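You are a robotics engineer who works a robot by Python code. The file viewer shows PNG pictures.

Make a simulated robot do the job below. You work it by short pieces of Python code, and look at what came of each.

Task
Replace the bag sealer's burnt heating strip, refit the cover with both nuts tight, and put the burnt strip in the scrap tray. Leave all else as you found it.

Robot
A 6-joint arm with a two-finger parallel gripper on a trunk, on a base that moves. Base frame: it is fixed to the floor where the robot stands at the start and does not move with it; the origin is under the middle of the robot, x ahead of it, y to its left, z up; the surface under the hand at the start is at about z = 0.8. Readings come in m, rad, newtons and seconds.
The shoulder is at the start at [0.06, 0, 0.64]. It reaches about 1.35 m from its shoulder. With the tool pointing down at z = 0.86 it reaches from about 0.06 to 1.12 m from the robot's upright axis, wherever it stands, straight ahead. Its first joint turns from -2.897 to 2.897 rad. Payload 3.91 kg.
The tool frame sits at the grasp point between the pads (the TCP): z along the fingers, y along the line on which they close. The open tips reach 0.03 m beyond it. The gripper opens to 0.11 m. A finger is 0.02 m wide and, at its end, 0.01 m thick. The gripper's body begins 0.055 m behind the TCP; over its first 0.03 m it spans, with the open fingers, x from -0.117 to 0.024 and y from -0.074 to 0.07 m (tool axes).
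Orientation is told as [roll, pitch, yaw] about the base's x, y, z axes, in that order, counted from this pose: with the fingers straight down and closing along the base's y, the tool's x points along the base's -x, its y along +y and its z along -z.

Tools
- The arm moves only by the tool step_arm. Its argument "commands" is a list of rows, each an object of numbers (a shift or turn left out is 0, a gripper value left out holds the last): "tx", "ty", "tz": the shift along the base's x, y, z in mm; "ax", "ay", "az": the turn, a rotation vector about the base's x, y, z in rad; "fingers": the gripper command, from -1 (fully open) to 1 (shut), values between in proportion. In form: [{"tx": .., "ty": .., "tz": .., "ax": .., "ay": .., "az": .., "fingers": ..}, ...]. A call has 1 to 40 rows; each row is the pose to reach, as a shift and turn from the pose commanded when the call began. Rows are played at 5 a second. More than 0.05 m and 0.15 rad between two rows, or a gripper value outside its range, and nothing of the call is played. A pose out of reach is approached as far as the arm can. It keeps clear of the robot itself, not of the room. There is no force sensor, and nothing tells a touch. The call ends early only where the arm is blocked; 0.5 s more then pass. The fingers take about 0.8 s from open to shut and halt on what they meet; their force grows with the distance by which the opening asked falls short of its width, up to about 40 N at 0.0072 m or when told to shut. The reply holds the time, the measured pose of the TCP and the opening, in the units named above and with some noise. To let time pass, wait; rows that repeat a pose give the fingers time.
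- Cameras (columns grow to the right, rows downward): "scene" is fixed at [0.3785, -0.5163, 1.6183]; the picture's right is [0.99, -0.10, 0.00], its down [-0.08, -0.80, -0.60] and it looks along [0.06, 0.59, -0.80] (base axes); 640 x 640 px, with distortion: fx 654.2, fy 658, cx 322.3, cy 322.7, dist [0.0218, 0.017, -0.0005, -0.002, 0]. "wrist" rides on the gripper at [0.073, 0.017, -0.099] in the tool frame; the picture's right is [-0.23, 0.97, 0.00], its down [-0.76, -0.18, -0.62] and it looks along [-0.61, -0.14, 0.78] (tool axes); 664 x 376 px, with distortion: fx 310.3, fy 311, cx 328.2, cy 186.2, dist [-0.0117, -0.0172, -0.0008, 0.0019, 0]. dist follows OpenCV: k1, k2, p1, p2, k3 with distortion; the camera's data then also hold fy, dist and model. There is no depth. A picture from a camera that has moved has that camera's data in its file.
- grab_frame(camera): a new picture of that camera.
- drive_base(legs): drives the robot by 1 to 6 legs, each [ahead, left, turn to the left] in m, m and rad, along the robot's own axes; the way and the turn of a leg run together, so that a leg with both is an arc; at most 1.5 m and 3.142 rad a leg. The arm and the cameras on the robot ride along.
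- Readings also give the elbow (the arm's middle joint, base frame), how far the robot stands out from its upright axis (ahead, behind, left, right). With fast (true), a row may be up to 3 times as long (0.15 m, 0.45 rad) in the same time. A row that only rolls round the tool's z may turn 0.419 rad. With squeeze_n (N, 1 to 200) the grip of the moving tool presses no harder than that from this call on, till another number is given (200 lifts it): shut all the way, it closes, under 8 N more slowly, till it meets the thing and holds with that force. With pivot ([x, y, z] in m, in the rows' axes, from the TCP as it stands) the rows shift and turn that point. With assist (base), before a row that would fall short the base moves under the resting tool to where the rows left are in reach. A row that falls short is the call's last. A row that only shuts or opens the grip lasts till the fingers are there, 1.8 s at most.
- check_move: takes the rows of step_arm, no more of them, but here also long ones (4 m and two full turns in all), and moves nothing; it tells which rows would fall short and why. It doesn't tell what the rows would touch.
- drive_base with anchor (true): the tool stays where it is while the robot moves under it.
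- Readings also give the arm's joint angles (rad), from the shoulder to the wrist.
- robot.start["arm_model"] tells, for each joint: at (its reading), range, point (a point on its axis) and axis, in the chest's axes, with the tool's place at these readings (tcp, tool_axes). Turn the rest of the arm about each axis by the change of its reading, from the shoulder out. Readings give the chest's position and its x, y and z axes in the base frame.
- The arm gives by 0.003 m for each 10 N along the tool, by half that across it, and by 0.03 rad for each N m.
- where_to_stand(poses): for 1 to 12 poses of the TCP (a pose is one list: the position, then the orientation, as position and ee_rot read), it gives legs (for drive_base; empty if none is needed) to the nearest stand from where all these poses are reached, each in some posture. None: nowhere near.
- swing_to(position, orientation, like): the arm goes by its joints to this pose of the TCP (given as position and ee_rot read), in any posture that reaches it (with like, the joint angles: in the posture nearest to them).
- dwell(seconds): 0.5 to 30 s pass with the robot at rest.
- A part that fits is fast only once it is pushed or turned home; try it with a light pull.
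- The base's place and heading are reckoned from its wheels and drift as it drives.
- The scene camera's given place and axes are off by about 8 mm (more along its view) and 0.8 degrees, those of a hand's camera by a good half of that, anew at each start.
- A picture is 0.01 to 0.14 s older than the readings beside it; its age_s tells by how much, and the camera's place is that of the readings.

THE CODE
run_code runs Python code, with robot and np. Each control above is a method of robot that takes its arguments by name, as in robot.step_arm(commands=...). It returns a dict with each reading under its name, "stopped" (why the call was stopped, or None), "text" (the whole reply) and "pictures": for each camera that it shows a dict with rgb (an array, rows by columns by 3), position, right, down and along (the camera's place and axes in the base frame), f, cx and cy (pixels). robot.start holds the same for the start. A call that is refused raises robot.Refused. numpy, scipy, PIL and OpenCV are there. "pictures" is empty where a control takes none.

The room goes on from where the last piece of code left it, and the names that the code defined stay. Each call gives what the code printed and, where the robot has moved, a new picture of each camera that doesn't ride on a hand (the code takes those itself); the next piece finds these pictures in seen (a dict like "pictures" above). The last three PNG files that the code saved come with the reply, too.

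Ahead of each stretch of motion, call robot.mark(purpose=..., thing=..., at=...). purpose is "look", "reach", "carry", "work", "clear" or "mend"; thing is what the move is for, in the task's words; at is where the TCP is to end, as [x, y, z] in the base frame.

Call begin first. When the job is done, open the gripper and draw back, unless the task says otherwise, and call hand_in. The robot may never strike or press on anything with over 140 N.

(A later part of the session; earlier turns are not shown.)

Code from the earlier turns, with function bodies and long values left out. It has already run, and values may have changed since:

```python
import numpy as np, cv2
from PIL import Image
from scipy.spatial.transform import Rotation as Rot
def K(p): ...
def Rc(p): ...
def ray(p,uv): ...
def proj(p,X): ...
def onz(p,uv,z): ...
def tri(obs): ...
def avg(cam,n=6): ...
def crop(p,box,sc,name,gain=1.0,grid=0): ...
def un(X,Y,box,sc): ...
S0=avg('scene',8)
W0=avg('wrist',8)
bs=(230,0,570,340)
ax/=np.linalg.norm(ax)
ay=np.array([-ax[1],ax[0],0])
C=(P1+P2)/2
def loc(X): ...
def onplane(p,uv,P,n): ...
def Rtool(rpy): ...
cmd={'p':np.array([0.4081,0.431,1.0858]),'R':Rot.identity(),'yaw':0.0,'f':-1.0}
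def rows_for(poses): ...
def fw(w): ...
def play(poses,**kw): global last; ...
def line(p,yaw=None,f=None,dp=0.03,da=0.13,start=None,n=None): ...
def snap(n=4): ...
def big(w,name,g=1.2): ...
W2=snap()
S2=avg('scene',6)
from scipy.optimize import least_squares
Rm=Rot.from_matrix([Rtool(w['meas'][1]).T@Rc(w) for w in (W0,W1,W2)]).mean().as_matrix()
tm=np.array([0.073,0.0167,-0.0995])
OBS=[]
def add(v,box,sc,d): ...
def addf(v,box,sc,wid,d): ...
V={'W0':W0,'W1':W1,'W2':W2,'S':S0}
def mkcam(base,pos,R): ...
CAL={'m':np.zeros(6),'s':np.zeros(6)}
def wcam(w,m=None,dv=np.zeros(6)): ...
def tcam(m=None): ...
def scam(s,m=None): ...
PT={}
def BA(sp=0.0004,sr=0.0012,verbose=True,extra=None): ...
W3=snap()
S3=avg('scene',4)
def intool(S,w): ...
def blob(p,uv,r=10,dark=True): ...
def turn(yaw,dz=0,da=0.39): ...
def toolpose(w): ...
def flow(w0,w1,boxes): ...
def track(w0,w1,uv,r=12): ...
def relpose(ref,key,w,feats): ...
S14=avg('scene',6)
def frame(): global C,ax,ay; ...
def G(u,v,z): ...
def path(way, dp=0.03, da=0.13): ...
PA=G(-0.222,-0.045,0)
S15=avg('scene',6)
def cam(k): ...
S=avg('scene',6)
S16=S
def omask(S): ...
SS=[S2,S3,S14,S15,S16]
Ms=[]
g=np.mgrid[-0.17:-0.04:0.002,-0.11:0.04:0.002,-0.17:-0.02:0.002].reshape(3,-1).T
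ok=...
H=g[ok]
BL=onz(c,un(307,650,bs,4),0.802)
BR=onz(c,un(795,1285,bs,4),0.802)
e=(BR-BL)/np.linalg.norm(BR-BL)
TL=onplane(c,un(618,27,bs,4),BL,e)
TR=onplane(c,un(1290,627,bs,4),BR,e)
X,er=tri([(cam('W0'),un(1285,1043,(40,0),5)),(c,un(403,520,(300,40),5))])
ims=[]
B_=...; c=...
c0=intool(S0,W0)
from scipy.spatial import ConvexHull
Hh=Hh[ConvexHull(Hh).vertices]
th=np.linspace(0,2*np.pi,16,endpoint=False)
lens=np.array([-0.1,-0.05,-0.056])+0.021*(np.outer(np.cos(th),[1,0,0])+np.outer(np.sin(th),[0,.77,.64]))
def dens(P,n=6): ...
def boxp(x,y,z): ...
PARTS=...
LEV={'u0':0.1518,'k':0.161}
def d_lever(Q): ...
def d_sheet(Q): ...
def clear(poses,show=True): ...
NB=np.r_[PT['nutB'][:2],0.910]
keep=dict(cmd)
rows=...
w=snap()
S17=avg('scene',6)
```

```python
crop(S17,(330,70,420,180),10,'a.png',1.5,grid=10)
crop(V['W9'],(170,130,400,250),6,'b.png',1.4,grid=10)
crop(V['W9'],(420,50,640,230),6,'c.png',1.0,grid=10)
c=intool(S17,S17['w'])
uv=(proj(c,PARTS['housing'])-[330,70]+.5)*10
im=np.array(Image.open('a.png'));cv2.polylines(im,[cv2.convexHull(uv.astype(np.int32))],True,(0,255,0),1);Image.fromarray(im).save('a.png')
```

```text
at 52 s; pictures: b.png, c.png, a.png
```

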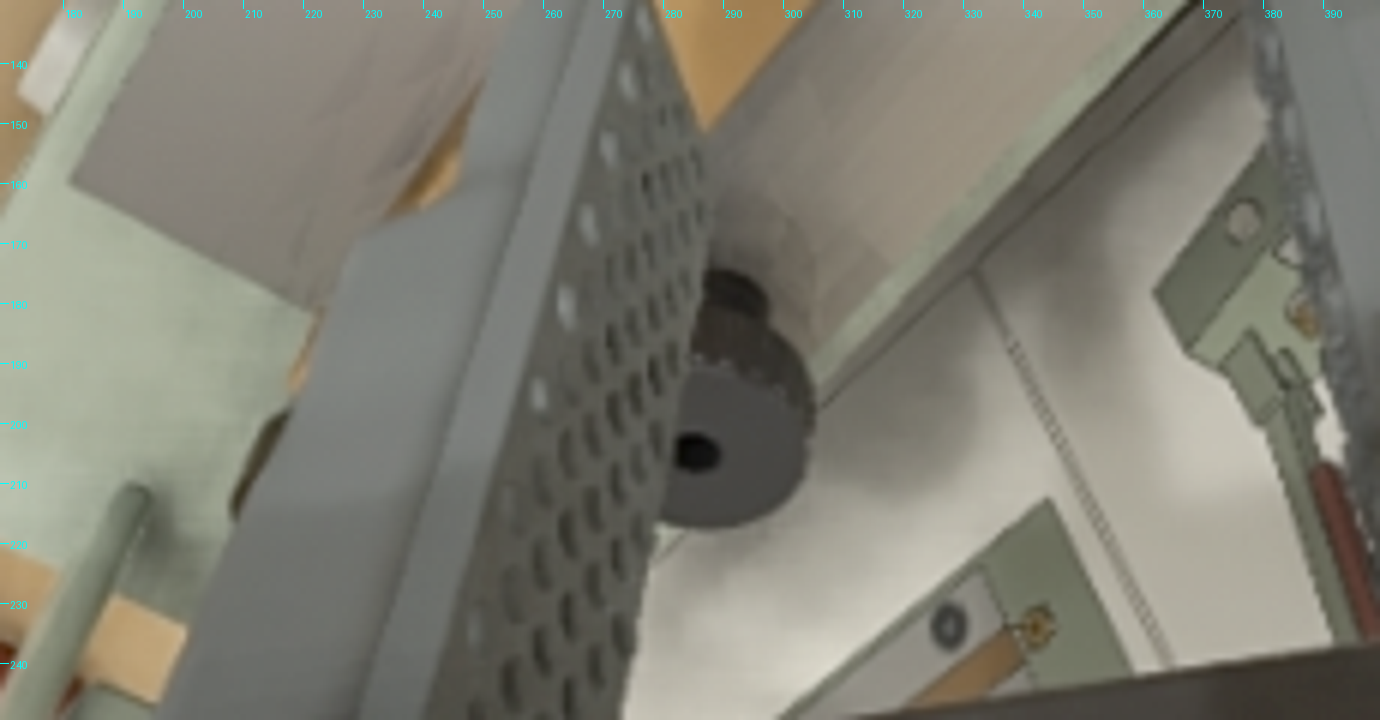

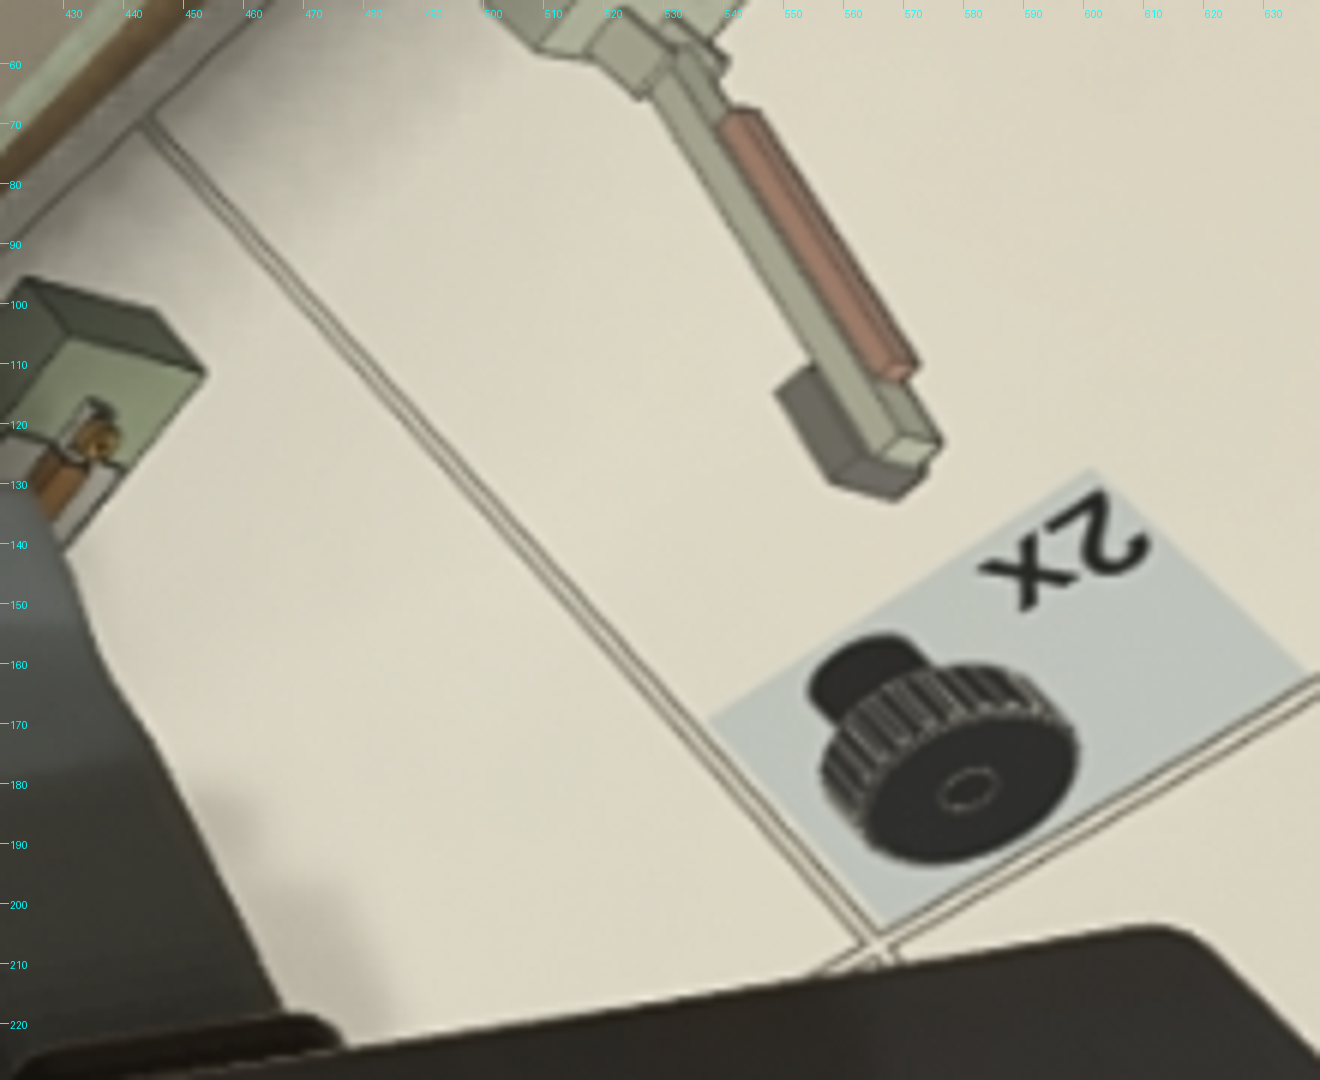

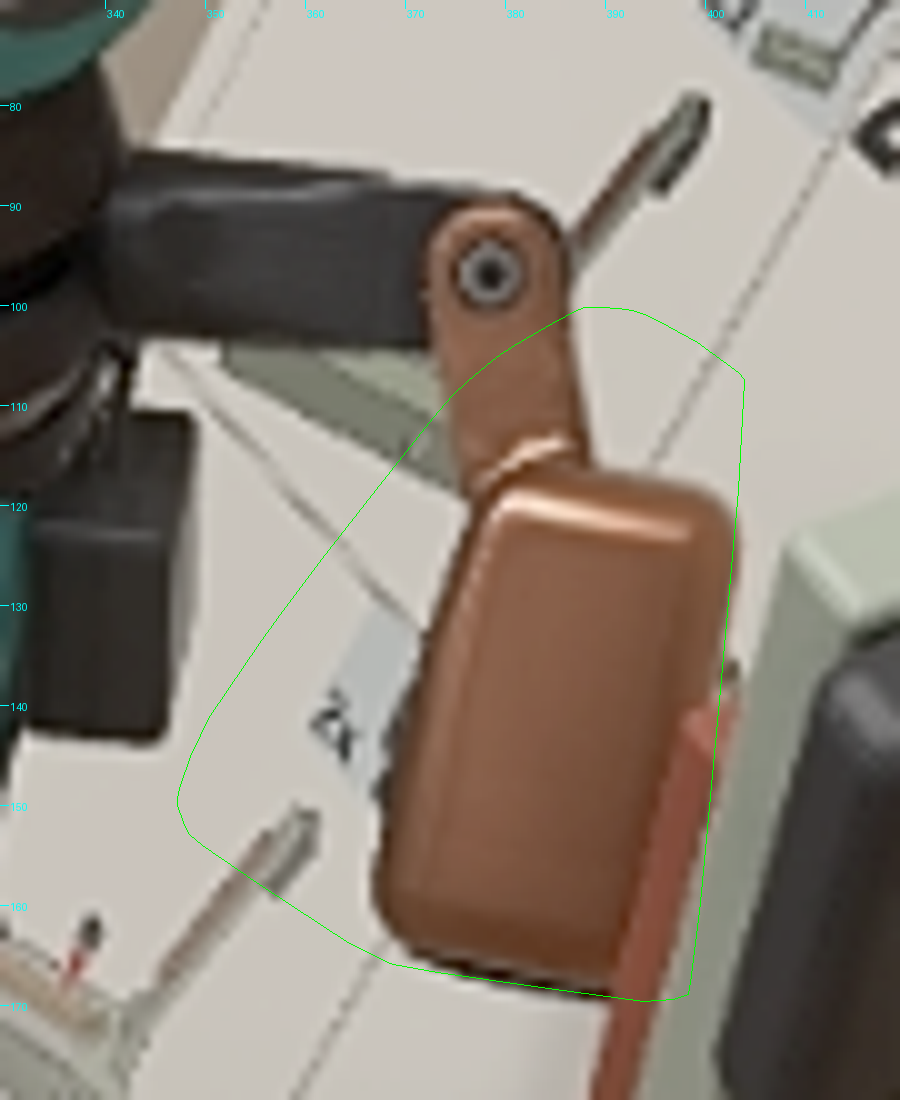

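```python
add('W9',(170,130),6,dict(nutB=(696,452),C3=(69,181),G3=(975,272)))
add('W9',(420,50),6,dict(G1=(146,120),G2=(877,944)))
add('W0',(40,0),5,dict(G2=(1285,1043)));add('S',(300,40),5,dict(G2=(403,520)));add('W1',(220,0),6,dict(G3=(885,1175)))
V.pop('W8',None)
BA(sp=0.0005,sr=0.0012);frame()
print([loc(PT[k]) for k in('G1','G2','G3','SD','nutB','nutA')])
print(d_sheet(np.array([loc(PT[k])-[0,.01,0] for k in('G1','G2','G3','SD')]))-0.0087)
NB=np.r_[PT['nutB'][:2],0.9102]
clear([(NB,y,1) for y in np.arange(-.3,1.7,.03)])
for y in(1.6,1.7,1.8): clear([(NB,y,1)])
rows=path([(NB+[-.008,.012,.035],-.3,None),(NB+[0,0,.018],-.3,None)],dp=0.03);clear(rows)
play(rows)
w=snap();V['W10']=w;big(w,'a.png',1.3)
c=wcam(w);pr=proj(c,PT['nutB'])[0];b,ar=blob(w,pr,12);print(pr,b,onz(c,b,PT['nutB'][2]),PT['nutB'])
```

```text
W0 rms 0.27 {'G2': (np.float64(0.1), np.float64(-0.9))}
W1 rms 0.17 {}
W2 rms 0.3 {}
S rms 0.26 {}
W3 rms 0.12 {}
W4 rms 0.22 {}
W5 rms 0.17 {}
W6 rms 0.21 {}
W7 rms 0.16 {}
W9 rms 0.18 {}
fing [[-1.2, -0.4], [-0.0, 0.0], [-0.2, -0.1], [0.1, -0.9], [0.3, 0.0], [0.3, 0.4], [0.1, 0.3], [0.2, -0.3], [-0.3, 0.2], [-0.1, -0.1], [-0.3, 0.2], [0.5, -0.1], [0.3, 0.4], [-0.3, -0.1]]
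m [-0.0068 -0.0014  0.0065  0.0044 -0.001  -0.0033] [0.0004 0.0003 0.0008 0.0017 0.0019 0.002 ]
s [ 0.0033 -0.0001  0.0004  0.0033 -0.0039  0.0106] fg [0.0095 0.0298 0.0005]
{'W0': [0.0002, 0.0008, -0.0, -0.0004, 0.0001, 0.0004], 'W1': [0.0003, -0.0002, 0.0001, -0.0002, -0.0004, 0.0004], 'W2': [-0.0007, -0.0003, -0.0001, 0.0001, 0.0005, 0.0008], 'W3': [0.0, -0.0002, 0.0001, -0.0001, -0.0001, 0.0002], 'W4': [0.0001, 0.0004, 0.0001, 0.0, 0.0, -0.0004], 'W5': [-0.0003, -0.0, -0.0, -0.0008, 0.0001, -0.0003], 'W6': [-0.0001, -0.0, 0.0, 0.0001, -0.0001, 0.0003], 'W7': [-0.0, -0.0004, 0.0001, 0.0004, -0.0004, -0.0006], 'W9': [0.0003, 0.0002, -0.0001, 0.0014, -0.0003, -0.0009]}
C1 [0.3697 0.3102 0.8614] [0.0002 0.0002 0.0009] [-0.0994 -0.0452  0.8614]
C2 [0.4518 0.3491 0.8615] [0.0004 0.0004 0.0011] [-0.0997  0.0456  0.8615]
C3 [0.4544 0.1297 0.8605] [0.0005 0.0007 0.0011] [ 0.1    -0.0451  0.8605]
G1 [0.502  0.3347 0.8098] [0.0005 0.0005 0.0012] [-0.0654  0.0849  0.8098]
G2 [0.5622 0.359  0.9237] [0.0007 0.0005 0.0011] [-0.0618  0.1498  0.9237]
G3 [0.5518 0.2108 0.8124] [0.0015 0.0011 0.0024] [0.0679 0.0774 0.8124]
R1 [0.4014 0.325  0.8761] [0.0002 0.0002 0.0009] [-0.0993 -0.0102  0.8761]
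R2 [0.4204 0.3343 0.8758] [0.0002 0.0002 0.0009] [-0.0996  0.0108  0.8758]
R3 [0.4862 0.1447 0.8754] [0.0006 0.0007 0.001 ] [ 0.0999 -0.0101  0.8754]
R4 [0.5048 0.154  0.8761] [0.0006 0.0006 0.001 ] [0.0995 0.0108 0.8761]
SBL [0.4434 0.465  0.8025] [0.0006 0.0005 0.0011] [-0.2083  0.0873  0.8025]
SD [0.45   0.4579 0.8086] [0.0005 0.0006 0.0012] [-0.199   0.0902  0.8086]
nutA [0.3976 0.2851 0.8903] [0.0002 0.0003 0.0009] [-0.0648 -0.0306  0.8903]
nutB [0.5085 0.1939 0.8905] [0.0005 0.0005 0.001 ] [0.0648 0.0311 0.8905]
pin1 [0.4043 0.3435 0.8823] [0.0002 0.0002 0.0009] [-1.148e-01  3.000e-04  8.823e-01]
pin2 [0.5013 0.1352 0.8824] [0.0007 0.0008 0.0011] [ 1.149e-01 -4.000e-04  8.824e-01]
[array([-0.0655,  0.0849,  0.8098]), array([-0.062 ,  0.1498,  0.9237]), array([0.0678, 0.0775, 0.8124]), array([-0.1992,  0.0901,  0.8086]), array([0.0647, 0.0312, 0.8905]), array([-0.0649, -0.0306,  0.8903])]
[-4.90478241e-05 -4.69031557e-04  2.21870788e-03  3.01662930e-04]
{('housing', 'lever'): (0.02, 0, -0.3), ('housing', 'sheet'): (0.0043, 36, 0.78), ('cam', 'lever'): (0.0079, 66, 1.68), ('body', 'lever'): (0.0247, 3, -0.21)}
{('housing', 'sheet'): (0.0357, 0, 1.6), ('cam', 'lever'): (0.0147, 0, 1.6)}
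{('cam', 'lever'): (0.0066, 0, 1.7)}
{('cam', 'lever'): (0.0031, 0, 1.8)}
{('housing', 'lever'): (0.021, 3, -0.3), ('body', 'lever'): (0.0288, 3, -0.3)}
t 53.2 stop None cmd [0.5085 0.1939 0.9282] -0.3 meas [0.5086, 0.194, 0.9275] [0.005, 0.0, -0.301] w 0.0417 q [-0.408, -0.169, 0.0, 2.004, 0.003, 1.304, 0.709]
[329.63044781 125.86976224] [328.47151965 126.65017866] [0.50856627 0.19328059 0.89054973] [0.50848913 0.19394833 0.89054973]
at 53 s; pictures: scene, a.png
```

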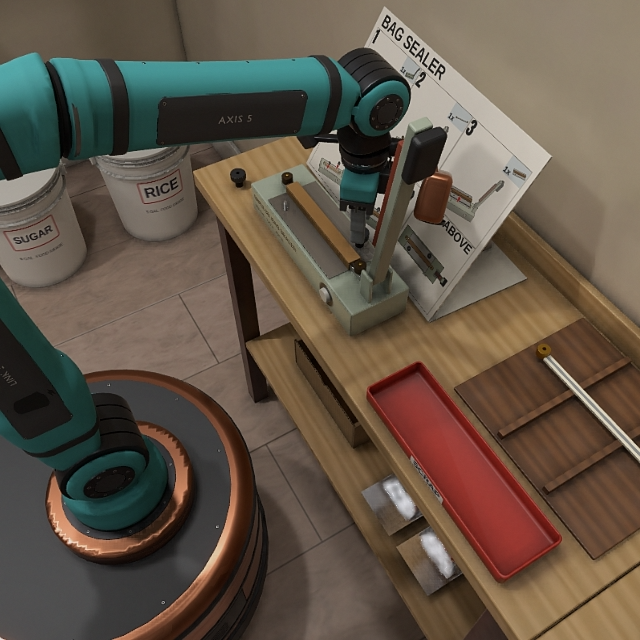

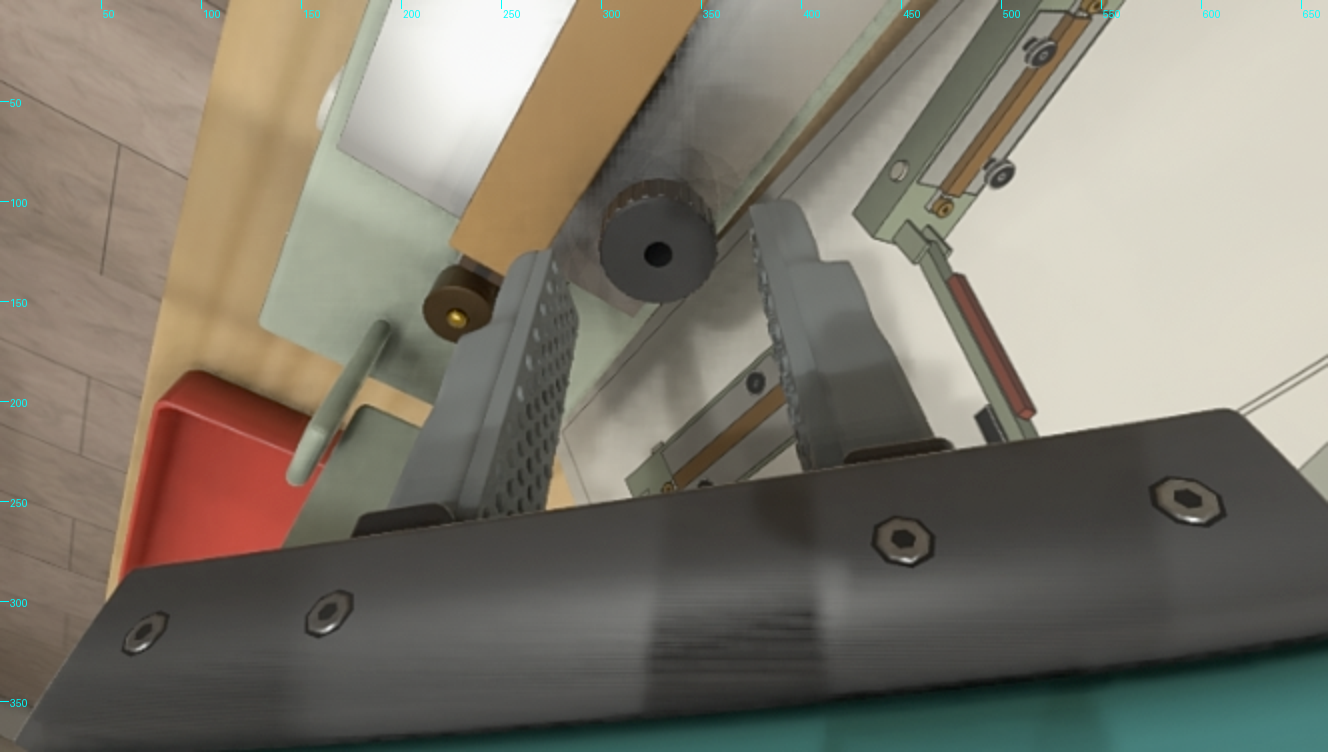

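```python
NB=np.array([0.5085,0.1937,0.9108])
play(line(NB,dp=0.01)+[(NB,-.3,1.0)])
w=snap();V['W11']=w;b,ar=blob(w,(328,146),14);print(b,onz(tcam(),b,0.9108-0.8905))
robot.mark(purpose='work',thing='right cover nut',at=[0.5085,0.1937,0.914])
play(turn(0.55,0.0002,da=.29))
w=snap();V['W12']=w;big(w,'a.png',1.3)
S=avg('scene',6);S['w']=w;S18=S
def sheetmove(S): return flow(S0,S,[(500,130,556,200),(425,195,480,260),(400,290,450,325),(515,265,530,290)])
print(sheetmove(S))
crop(S,(340,90,500,270),7,'b.png',1.3,grid=10)
```

```text
t 54.8 stop None cmd [0.5085 0.1937 0.9108] -0.3 meas [0.5088, 0.1933, 0.9108] [0.001, -0.001, -0.3] w 0.0261 q [-0.408, -0.164, 0.0, 2.03, 0.002, 1.271, 0.71]
[328.93201237 147.01887867] [-0.00138137 -0.00036053  0.0203    ]
t 55.9 stop None cmd [0.5085 0.1937 0.911 ] 0.55 meas [0.5089, 0.1928, 0.9109] [0.001, 0.001, 0.553] w 0.0261 q [-0.408, -0.162, 0.0, 2.03, 0.002, 1.274, -0.145]
[(0.04, -0.0, 0.998), (-0.04, 0.1, 0.865), (0.33, -0.22, 0.957), (0.02, 0.01, 0.999)]
at 56 s; pictures: scene, a.png, b.png
```

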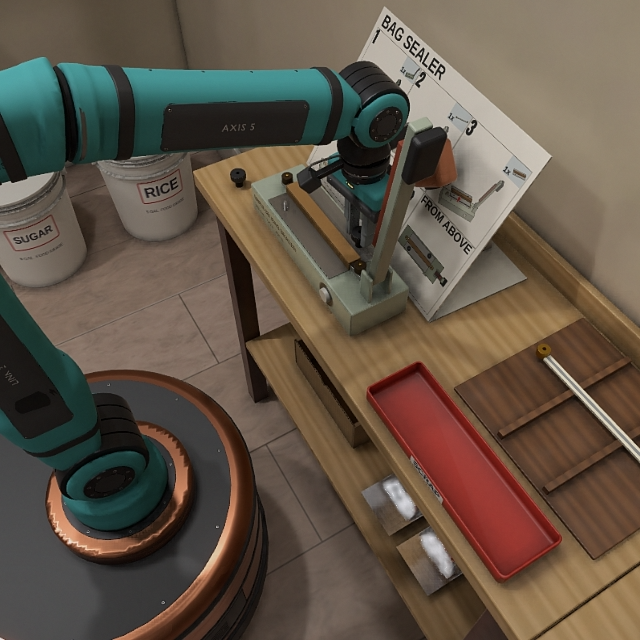

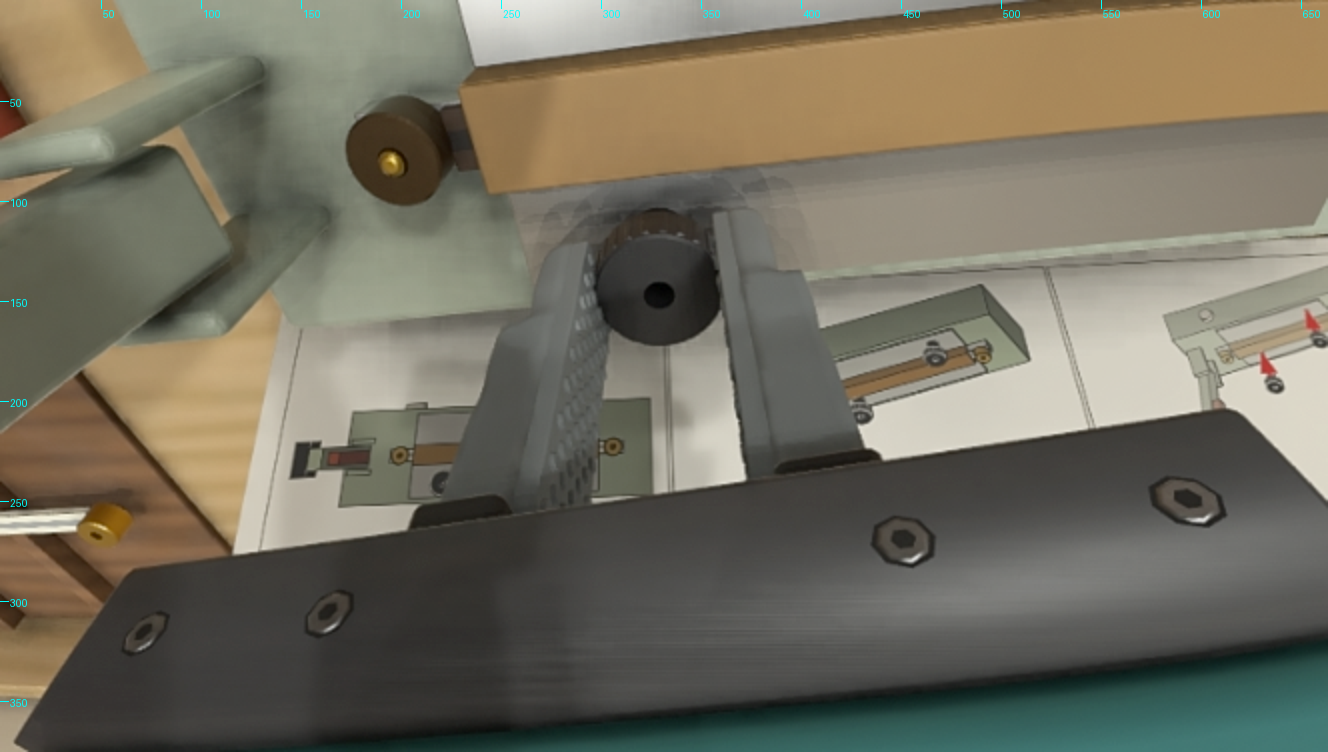

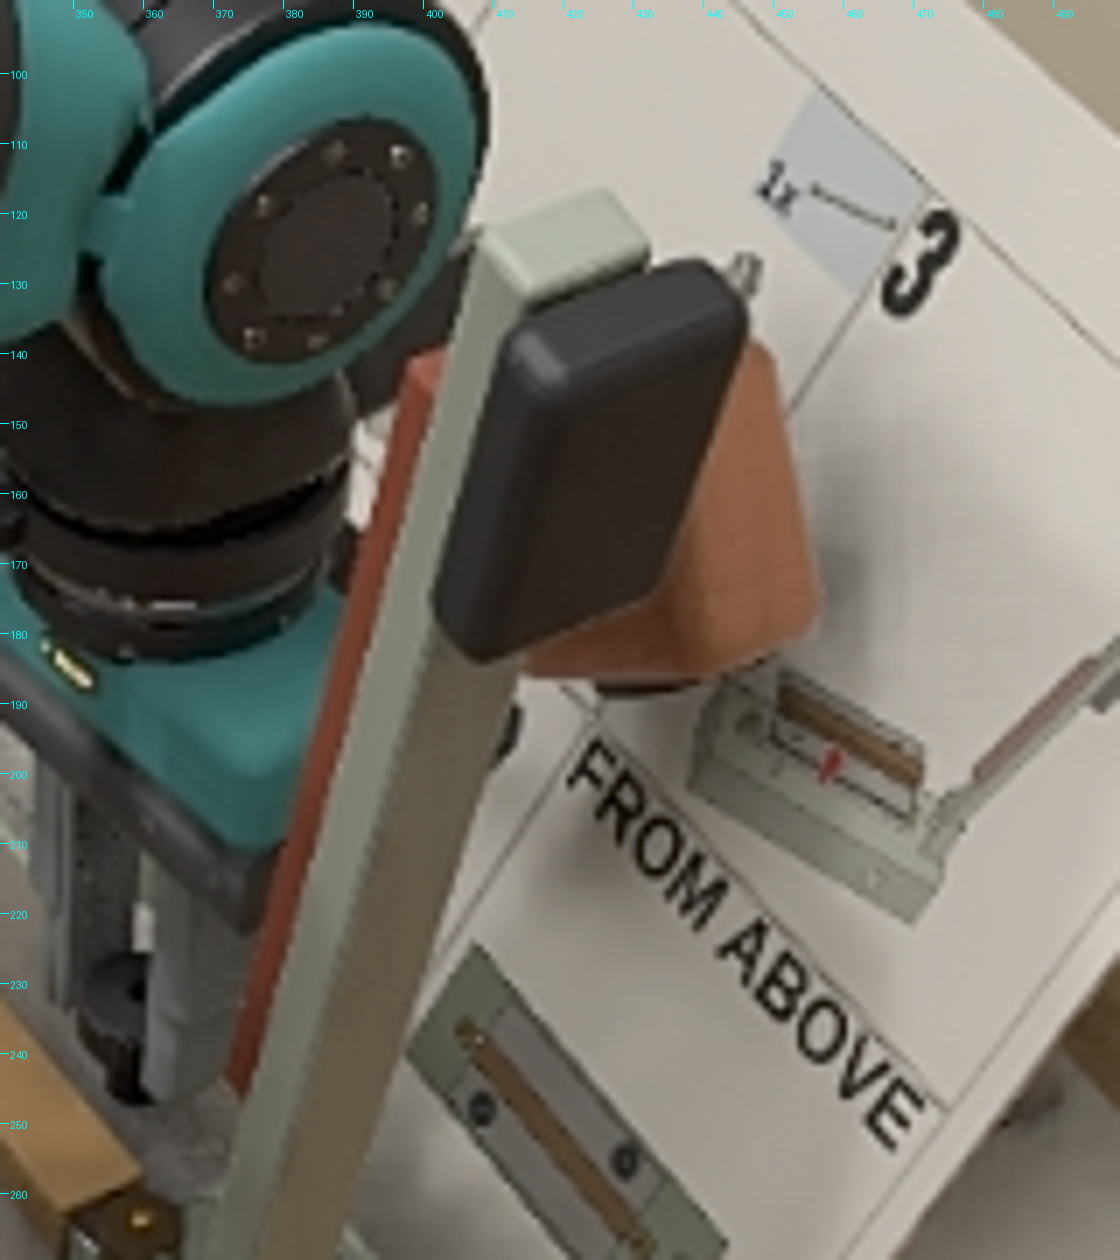

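```python
play(turn(1.62,0.0002,da=.29))
w=snap();V['W13']=w
S=avg('scene',6);S['w']=w;S19=S;print(sheetmove(S))
for k in('W11','W12','W13'): print(blob(V[k],(328,146),14))
crop(V['W12'],(150,10,410,200),5,'a.png',1.4,grid=10)
crop(V['W11'],(130,30,390,220),5,'b.png',1.4,grid=10)
big(w,'c.png',1.4)
```

```text
t 57.1 stop None cmd [0.5085 0.1937 0.9112] 1.62 meas [0.5091, 0.1947, 0.9106] [0.004, 0.005, 1.62] w 0.0261 q [-0.41, -0.161, 0.0, 2.028, -0.005, 1.278, -1.208]
[(0.03, 0.01, 0.998), (-0.02, 0.02, 0.957), (0.33, -0.23, 0.957), (0.0, 0.01, 0.999)]
(array([328.93201237, 147.01887867]), np.float64(150.78527607361963))
(array([329.23342473, 147.13796112]), np.float64(157.33333333333331))
(array([329.23904224, 147.16903985]), np.float64(161.16666666666669))
at 57 s; pictures: scene, a.png, b.png, c.png
```

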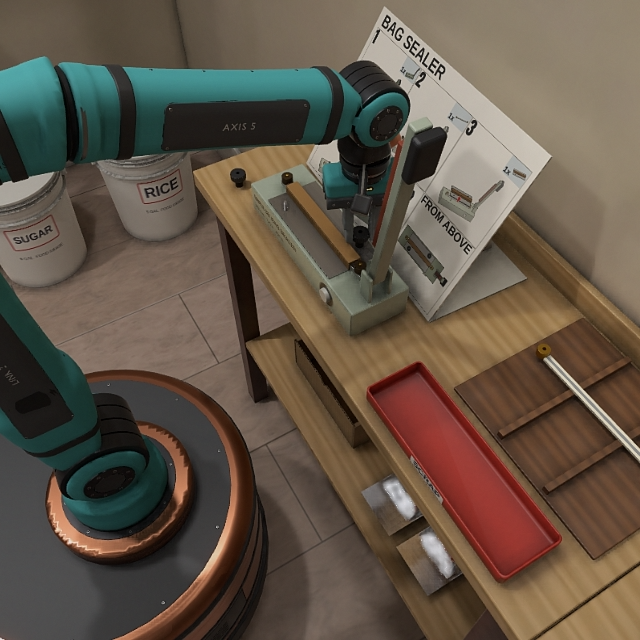

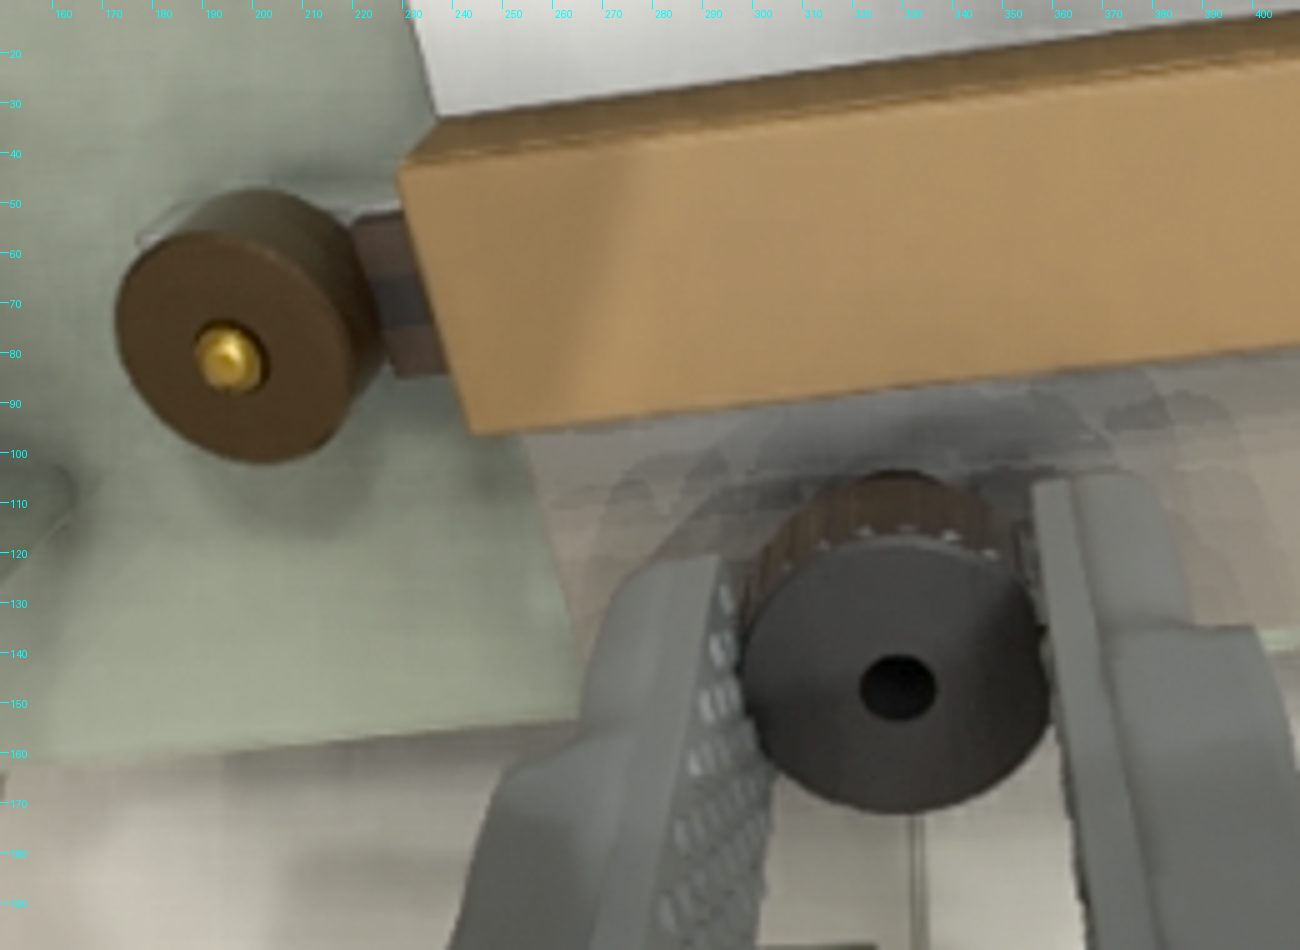

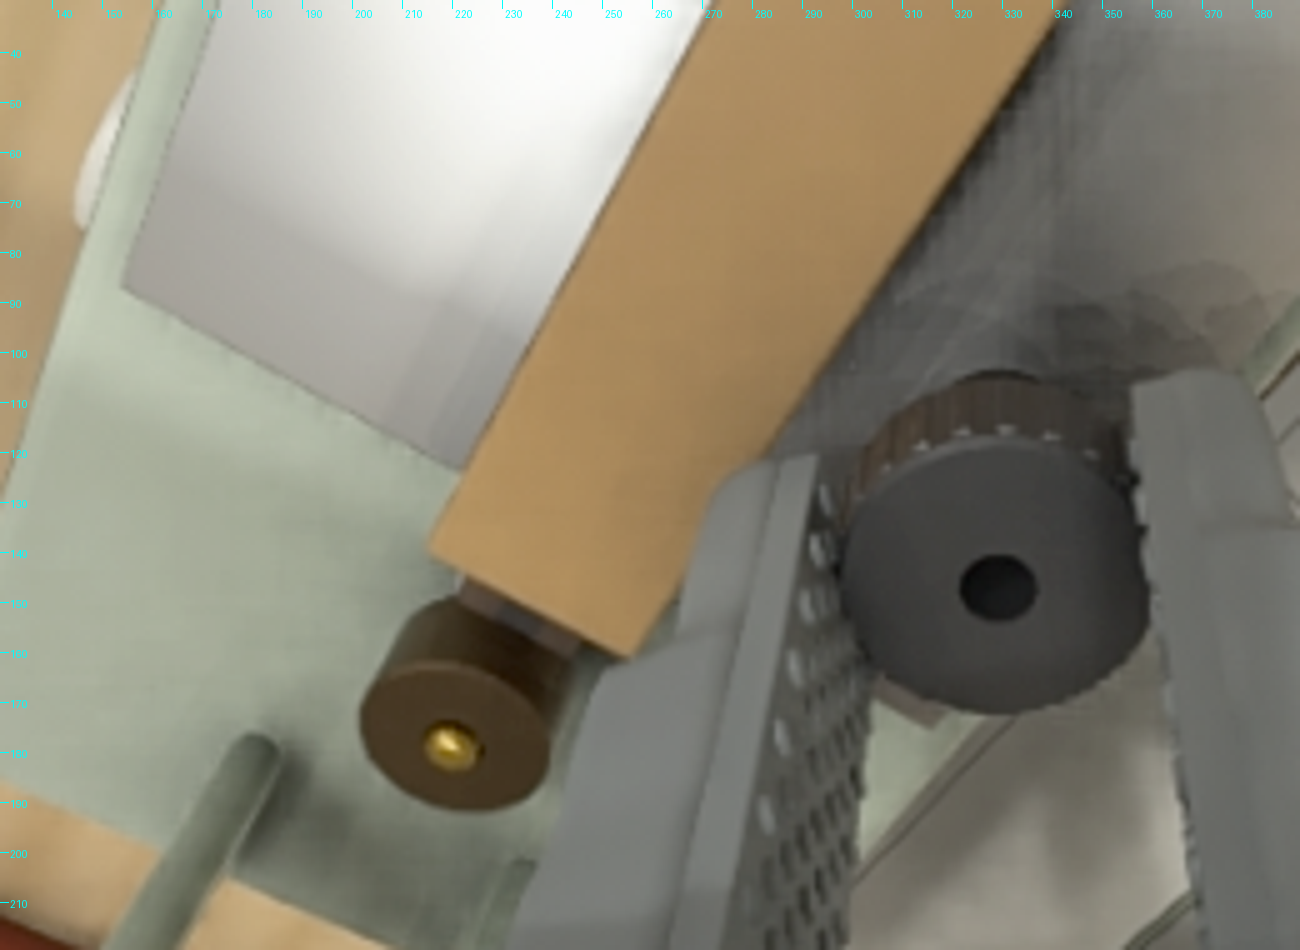

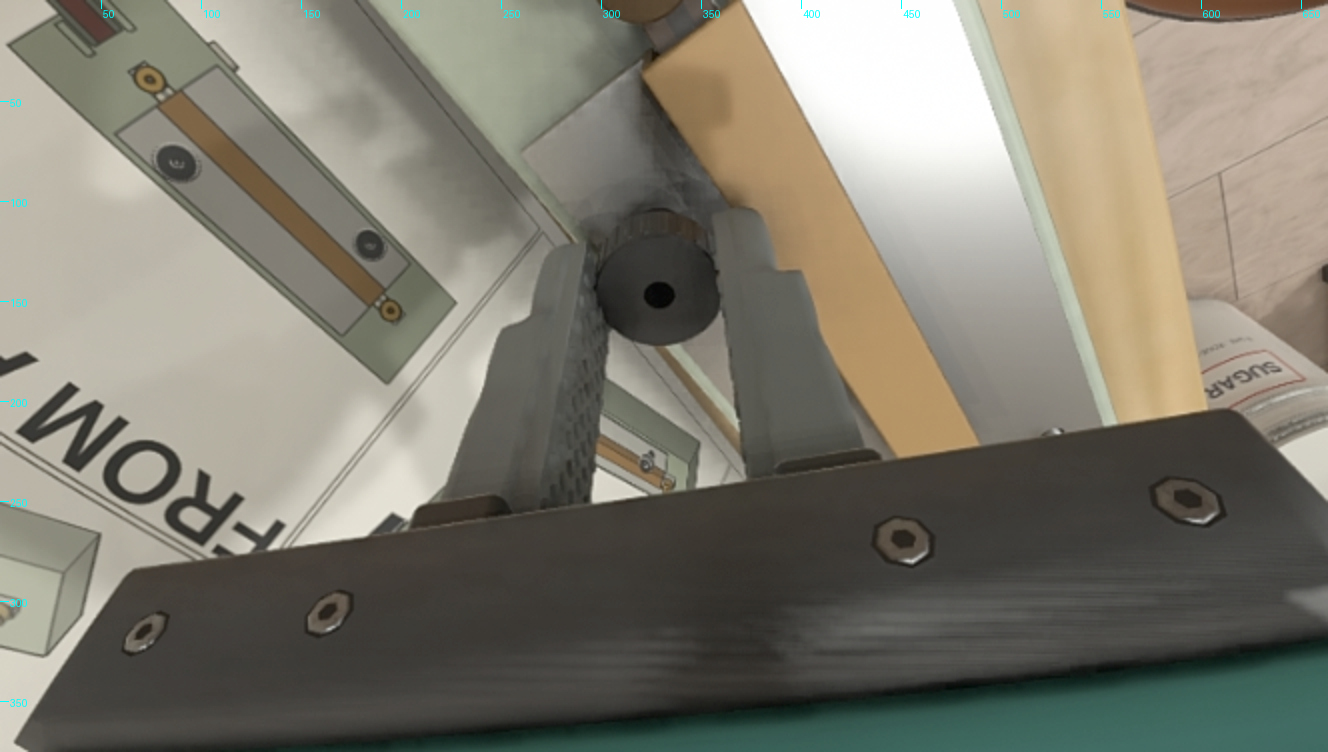

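```python
add('W11',(130,30),5,dict(nutB=(997,587),pin2=(453,746),R3=(429,549),R4=(628,659),C3=(121,287),C4=(932,729)))
add('W12',(150,10),5,dict(nutB=(898,687),pin2=(231,358),R3=(398,171),R4=(473,437)))
add('W12',(0,0),2,dict(G1=(1046,268),C2=(1314,224)))
add('W13',(0,0),2,dict(C4=(523,151),R4=(645,73),G3=(541,232)))
add('W10',(0,0),2,dict(pin2=(457,318),R3=(451,243),C3=(338,149),C4=(634,317)))
OBS.append(('W10','nutB',blob(V['W10'],(328.5,126.6),12)[0]))
BA(sp=0.0006,sr=0.0015);frame()
for k in ('nutA','nutB','pin1','pin2'): print(k,loc(PT[k]))
c=tcam()
for k in('W4','W11'):
    p,Rt=toolpose(V[k]);d=CAL['dv'][k];print(k,(Rot.from_rotvec(d[3:]).as_matrix()@Rt).T@(PT['nutA' if k=='W4' else 'nutB']-p-d[:3]))
```

```text
W0 rms 0.34 {'R3': (np.float64(-0.5), np.float64(-0.7)), 'G2': (np.float64(0.1), np.float64(-0.9))}
W1 rms 0.2 {}
W2 rms 0.27 {}
S rms 0.28 {}
W3 rms 0.12 {}
W4 rms 0.21 {}
W5 rms 0.21 {}
W6 rms 0.22 {}
W7 rms 0.15 {}
W9 rms 0.16 {}
W10 rms 0.23 {}
W11 rms 0.21 {}
W12 rms 0.22 {}
W13 rms 0.13 {}
fing [[-1.1, -0.5], [0.1, -0.0], [-0.3, -0.0], [0.0, -0.8], [0.3, -0.0], [0.3, 0.3], [0.1, 0.4], [0.2, -0.2], [-0.3, 0.2], [-0.1, -0.1], [-0.2, 0.2], [0.4, -0.1], [0.2, 0.5], [-0.1, -0.1]]
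m [-0.0064 -0.0013  0.0062  0.0052 -0.0022 -0.0035] [0.0003 0.0003 0.0008 0.0016 0.0018 0.0016]
s [ 0.0039  0.0006  0.      0.0033 -0.0046  0.012 ] fg [0.0096 0.0298 0.0006]
{'W0': [0.0003, 0.001, -0.0002, -0.0006, 0.0006, 0.0008], 'W1': [0.0004, -0.0002, 0.0001, -0.0001, -0.0004, 0.0005], 'W2': [-0.0007, -0.0004, -0.0, -0.0001, 0.0005, 0.0009], 'W3': [-0.0001, -0.0003, 0.0001, -0.0002, -0.0001, 0.0003], 'W4': [-0.0, 0.0002, 0.0001, -0.0, 0.0, -0.0006], 'W5': [-0.0001, 0.0001, -0.0, -0.0009, 0.0, 0.0001], 'W6': [-0.0002, -0.0001, 0.0001, 0.0001, -0.0001, 0.0005], 'W7': [0.0001, -0.0003, 0.0, 0.0005, -0.0005, -0.0007], 'W9': [0.0003, 0.0002, 0.0002, 0.0015, -0.0002, -0.0005], 'W10': [0.0001, 0.0004, 0.0001, 0.0, 0.0004, -0.0001], 'W11': [-0.0005, 0.0002, -0.0003, 0.0003, -0.0002, -0.0007], 'W12': [-0.0, -0.0, -0.0002, 0.0002, -0.0008, -0.0008], 'W13': [0.0003, -0.0005, 0.0001, -0.0002, 0.0, 0.0002]}
C1 [0.3697 0.3102 0.8617] [0.0002 0.0002 0.0009] [-0.0994 -0.0452  0.8617]
C2 [0.452  0.3491 0.8616] [0.0003 0.0003 0.0009] [-0.0997  0.0458  0.8616]
C3 [0.4544 0.1295 0.8611] [0.0003 0.0005 0.001 ] [ 0.1001 -0.0451  0.8611]
C4 [0.5367 0.1689 0.8616] [0.0005 0.0004 0.001 ] [0.0993 0.0461 0.8616]
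G1 [0.5015 0.3347 0.8108] [0.0004 0.0004 0.001 ] [-0.0658  0.0845  0.8108]
G2 [0.562  0.3592 0.9243] [0.0006 0.0004 0.001 ] [-0.0623  0.1497  0.9243]
G3 [0.5523 0.2106 0.8124] [0.0005 0.0004 0.0011] [0.0682 0.0779 0.8124]
R1 [0.4014 0.325  0.8765] [0.0002 0.0002 0.0009] [-0.0994 -0.0102  0.8765]
R2 [0.4204 0.3343 0.8762] [0.0002 0.0002 0.0009] [-0.0997  0.0109  0.8762]
R3 [0.4859 0.1451 0.8761] [0.0003 0.0004 0.0009] [ 0.0994 -0.01    0.8761]
R4 [0.505  0.1542 0.8769] [0.0004 0.0003 0.0009] [0.0992 0.0111 0.8769]
SBL [0.4434 0.465  0.803 ] [0.0005 0.0005 0.0011] [-0.2084  0.0872  0.803 ]
SD [0.4499 0.4579 0.8092] [0.0005 0.0006 0.0012] [-0.1991  0.0901  0.8092]
nutA [0.3976 0.2851 0.8907] [0.0002 0.0003 0.0009] [-0.0649 -0.0306  0.8907]
nutB [0.5086 0.1938 0.891 ] [0.0003 0.0003 0.0009] [0.0648 0.0312 0.891 ]
pin1 [0.4044 0.3435 0.8827] [0.0002 0.0002 0.0009] [-1.149e-01  3.000e-04  8.827e-01]
pin2 [0.5018 0.1357 0.8828] [0.0004 0.0004 0.001 ] [1.146e-01 4.000e-04 8.828e-01]
nutA [-0.0648 -0.0308  0.8907]
nutB [0.065  0.0308 0.891 ]
pin1 [-0.1147  0.      0.8827]
pin2 [ 0.1147 -0.      0.8828]
W4 [ 0.00028409 -0.00023054  0.01841567]
W11 [-0.00065036 -0.00012534  0.01898571]
at 57 s; pictures: none, as the robot has not moved
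```

```python
Y0,Y1=-0.37,1.65;FO=fw(0.037)
NBxy=np.array([0.5087,0.1938]);outB=1.92
def zB(out): return 0.9105+out/(2*np.pi)*0.001
def stroke_out(pull=0.0003):
    global outB
    P=np.r_[NBxy,zB(outB)];y=cur[1]
    rows=[(cur[0],y,FO)]+line(P,Y0,FO,da=.41,start=(cur[0],y,FO))+[(P,Y0,1.)]
    outB+=Y1-Y0;P2=np.r_[NBxy,zB(outB)+pull]
    rows+=line(P2,Y1,1.,da=.41,start=(P,Y0,1.));cur[:]=[P2,Y1];return rows
cur=[cmd['p'].copy(),cmd['yaw']]
rows=stroke_out()+stroke_out()+stroke_out();clear(rows)
play(rows);print(outB/2/np.pi)
w=snap();big(w,'a.png',1.4);print(blob(w,(328,146),14))
print(flow(V['W13'],w,[(250,60,280,90),(310,25,340,50),(60,25,100,55),(180,140,210,170)]))
c=cam('W13');print(proj(c,PT['C4']-[0,0,.001])-proj(c,PT['C4']),proj(c,PT['R4']-[0,0,.001])-proj(c,PT['R4']))
print(sheetmove(avg('scene',4)))
```

```text
{('housing', 'lever'): (0.0135, 5, -0.37), ('housing', 'sheet'): (0.0052, 2, 0.82), ('cam', 'lever'): (0.0103, 11, 1.65), ('body', 'lever'): (0.0257, 8, 0.44)}
t 67.3 stop None cmd [0.5087 0.1938 0.9121] 1.65 meas [0.5088, 0.1935, 0.9126] [-0.001, 0.003, 1.656] w 0.026 q [-0.41, -0.162, 0.0, 2.026, -0.005, 1.278, -1.243]
1.270056445873325
(array([328.86210991, 145.01212687]), np.float64(161.53424657534248))
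[(1.98, -4.85, 0.971), (2.63, -1.95, 0.949), None, (-1.77, -7.02, 0.992)]
[[ 0.37700529 -0.74446451]] [[ 0.05053025 -0.63606495]]
[(0.05, -0.0, 0.998), (-0.01, 0.02, 0.958), (0.34, -0.21, 0.957), (0.02, 0.0, 0.999)]
at 67 s; pictures: scene, a.png
```

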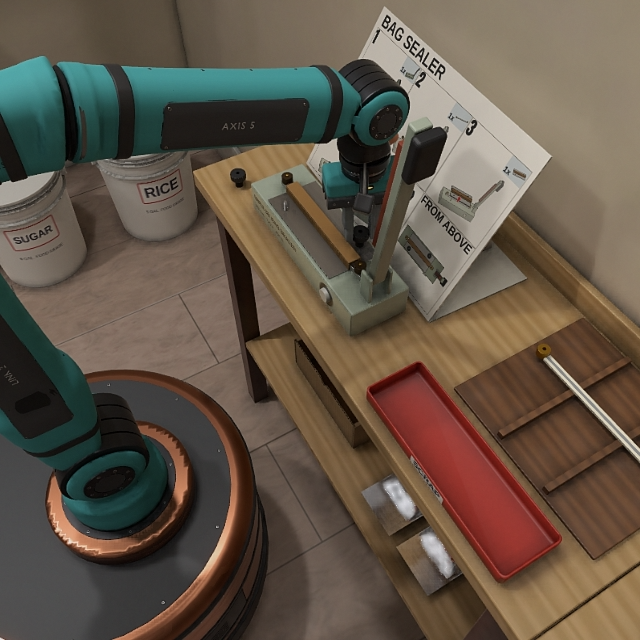

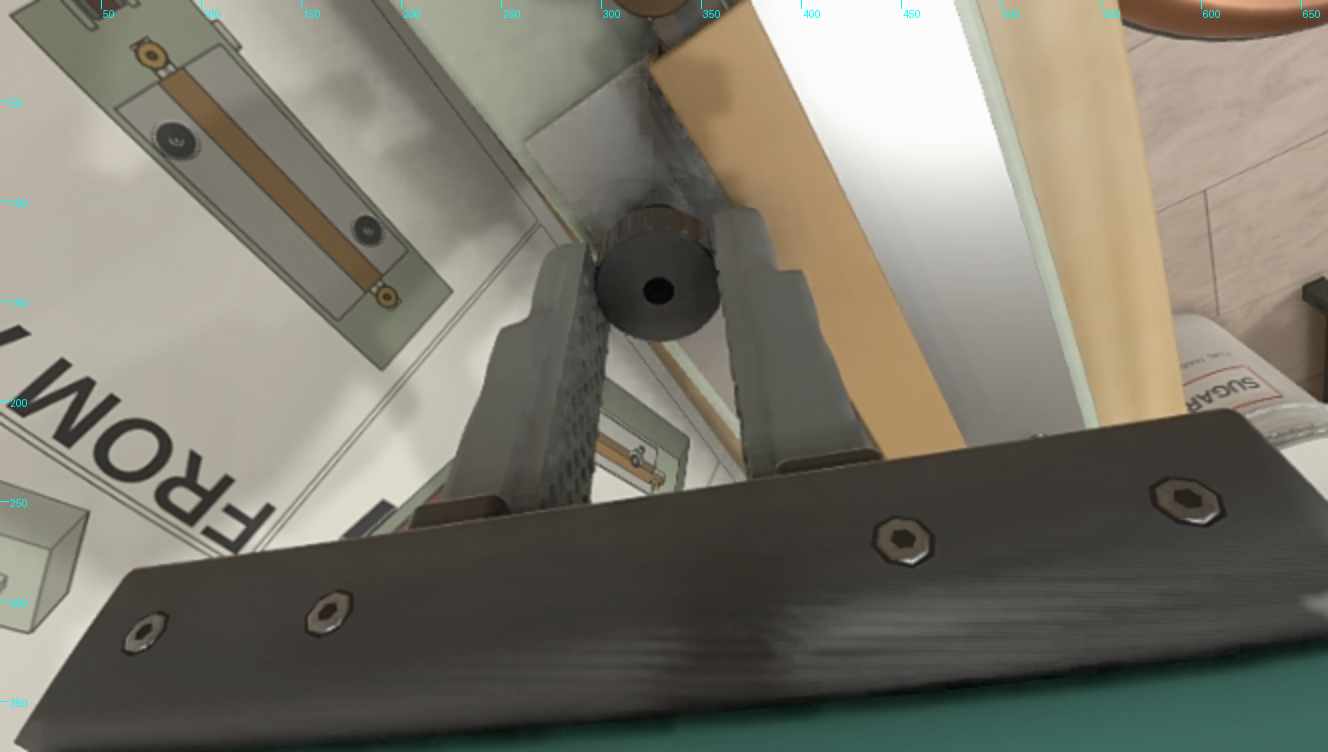

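```python
wB1=w
play(stroke_out()+stroke_out()+stroke_out())
play(stroke_out()+stroke_out()+stroke_out(0.0025));print(outB/2/np.pi)
w=snap();wB2=w;big(w,'a.png',1.4);print(blob(w,(328,146),14))
def camz(w):
    Rt=Rc(w)@Rm.T;return (w['position']-Rt@tm).round(4)
print(camz(w))
V['WB1']=wB1;CAL['dv']['WB1']=np.zeros(6)
fB=[(262,72,.8616),(326,32,.876),(88,70,.88),(75,27,.87),(184,115,.85),(193,148,.85),(226,145,.825),(270,112,.812),(125,277,.925),(43,257,.95),(20,160,.92),(562,12,.8),(620,193,.3)]
def relB(w):
    ref=wB1;c=wcam(ref);X=[]
    for u,v,z in fB[:-2]:
        if u<260 or v>100:
            P=G(-0.0615,0.1497,0.9245);n=0.047*ax+ay-np.array([0,0,.567]);X.append(onplane(c,(u,v),P,n))
        else: X.append(onz(c,(u,v),z))
    uv=[];XX=[]
    for x,(u,v,z) in zip(X,fB):
        try:
            q,cc=track(ref,w,(u,v),14)
            if cc>.9: uv.append(q);XX.append(x)
        except Exception: pass
    f=lambda d:(proj(wcam(ref,dv=d),XX)-uv).ravel()
    r=least_squares(f,np.zeros(6),x_scale=.001,loss='soft_l1',f_scale=.2)
    c1=wcam(ref,dv=r.x);b,_=blob(w,(328,146),14)
    o,d=ray(c1,b);t=((PT['nutB']-o)[:2]@d[:2])/(d[:2]@d[:2])
    return len(uv),(r.x*1000).round(2),'tcp z',round(toolpose(ref)[0][2]+r.x[2],4),'nut',(o+t*d).round(4),np.abs(r.fun).max().round(2)
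print(relB(wB1));print(relB(wB2));print(sheetmove(avg('scene',4)))
```

```text
t 77.9 stop None cmd [0.5087 0.1938 0.913 ] 1.65 meas [0.5095, 0.1947, 0.9132] [-0.003, 0.003, 1.654] w 0.0257 q [-0.412, -0.162, 0.0, 2.025, -0.005, 1.278, -1.239]
t 88.1 stop None cmd [0.5087 0.1938 0.9162] 1.65 meas [0.5089, 0.1949, 0.9153] [-0.001, 0.005, 1.656] w 0.0257 q [-0.41, -0.164, 0.0, 2.023, -0.005, 1.281, -1.243]
3.199014356147096
(array([329.08808587, 146.07366437]), np.float64(160.57894736842104))
[0.5091 0.1922 0.9145]
(11, array([ 0.02, -0.  ,  0.03, -0.03,  0.39,  0.05]), 'tcp z', np.float64(0.9121), 'nut', array([0.5089, 0.1938, 0.8919]), np.float64(0.06))
(11, array([ 0.1 , -0.32,  1.67, -1.95,  1.27, -0.03]), 'tcp z', np.float64(0.9137), 'nut', array([0.5089, 0.1938, 0.8938]), np.float64(0.83))
[(0.05, -0.01, 0.998), (-0.01, 0.01, 0.958), (0.31, -0.2, 0.957), (0.01, 0.01, 0.999)]
at 88 s; pictures: scene, a.png
```

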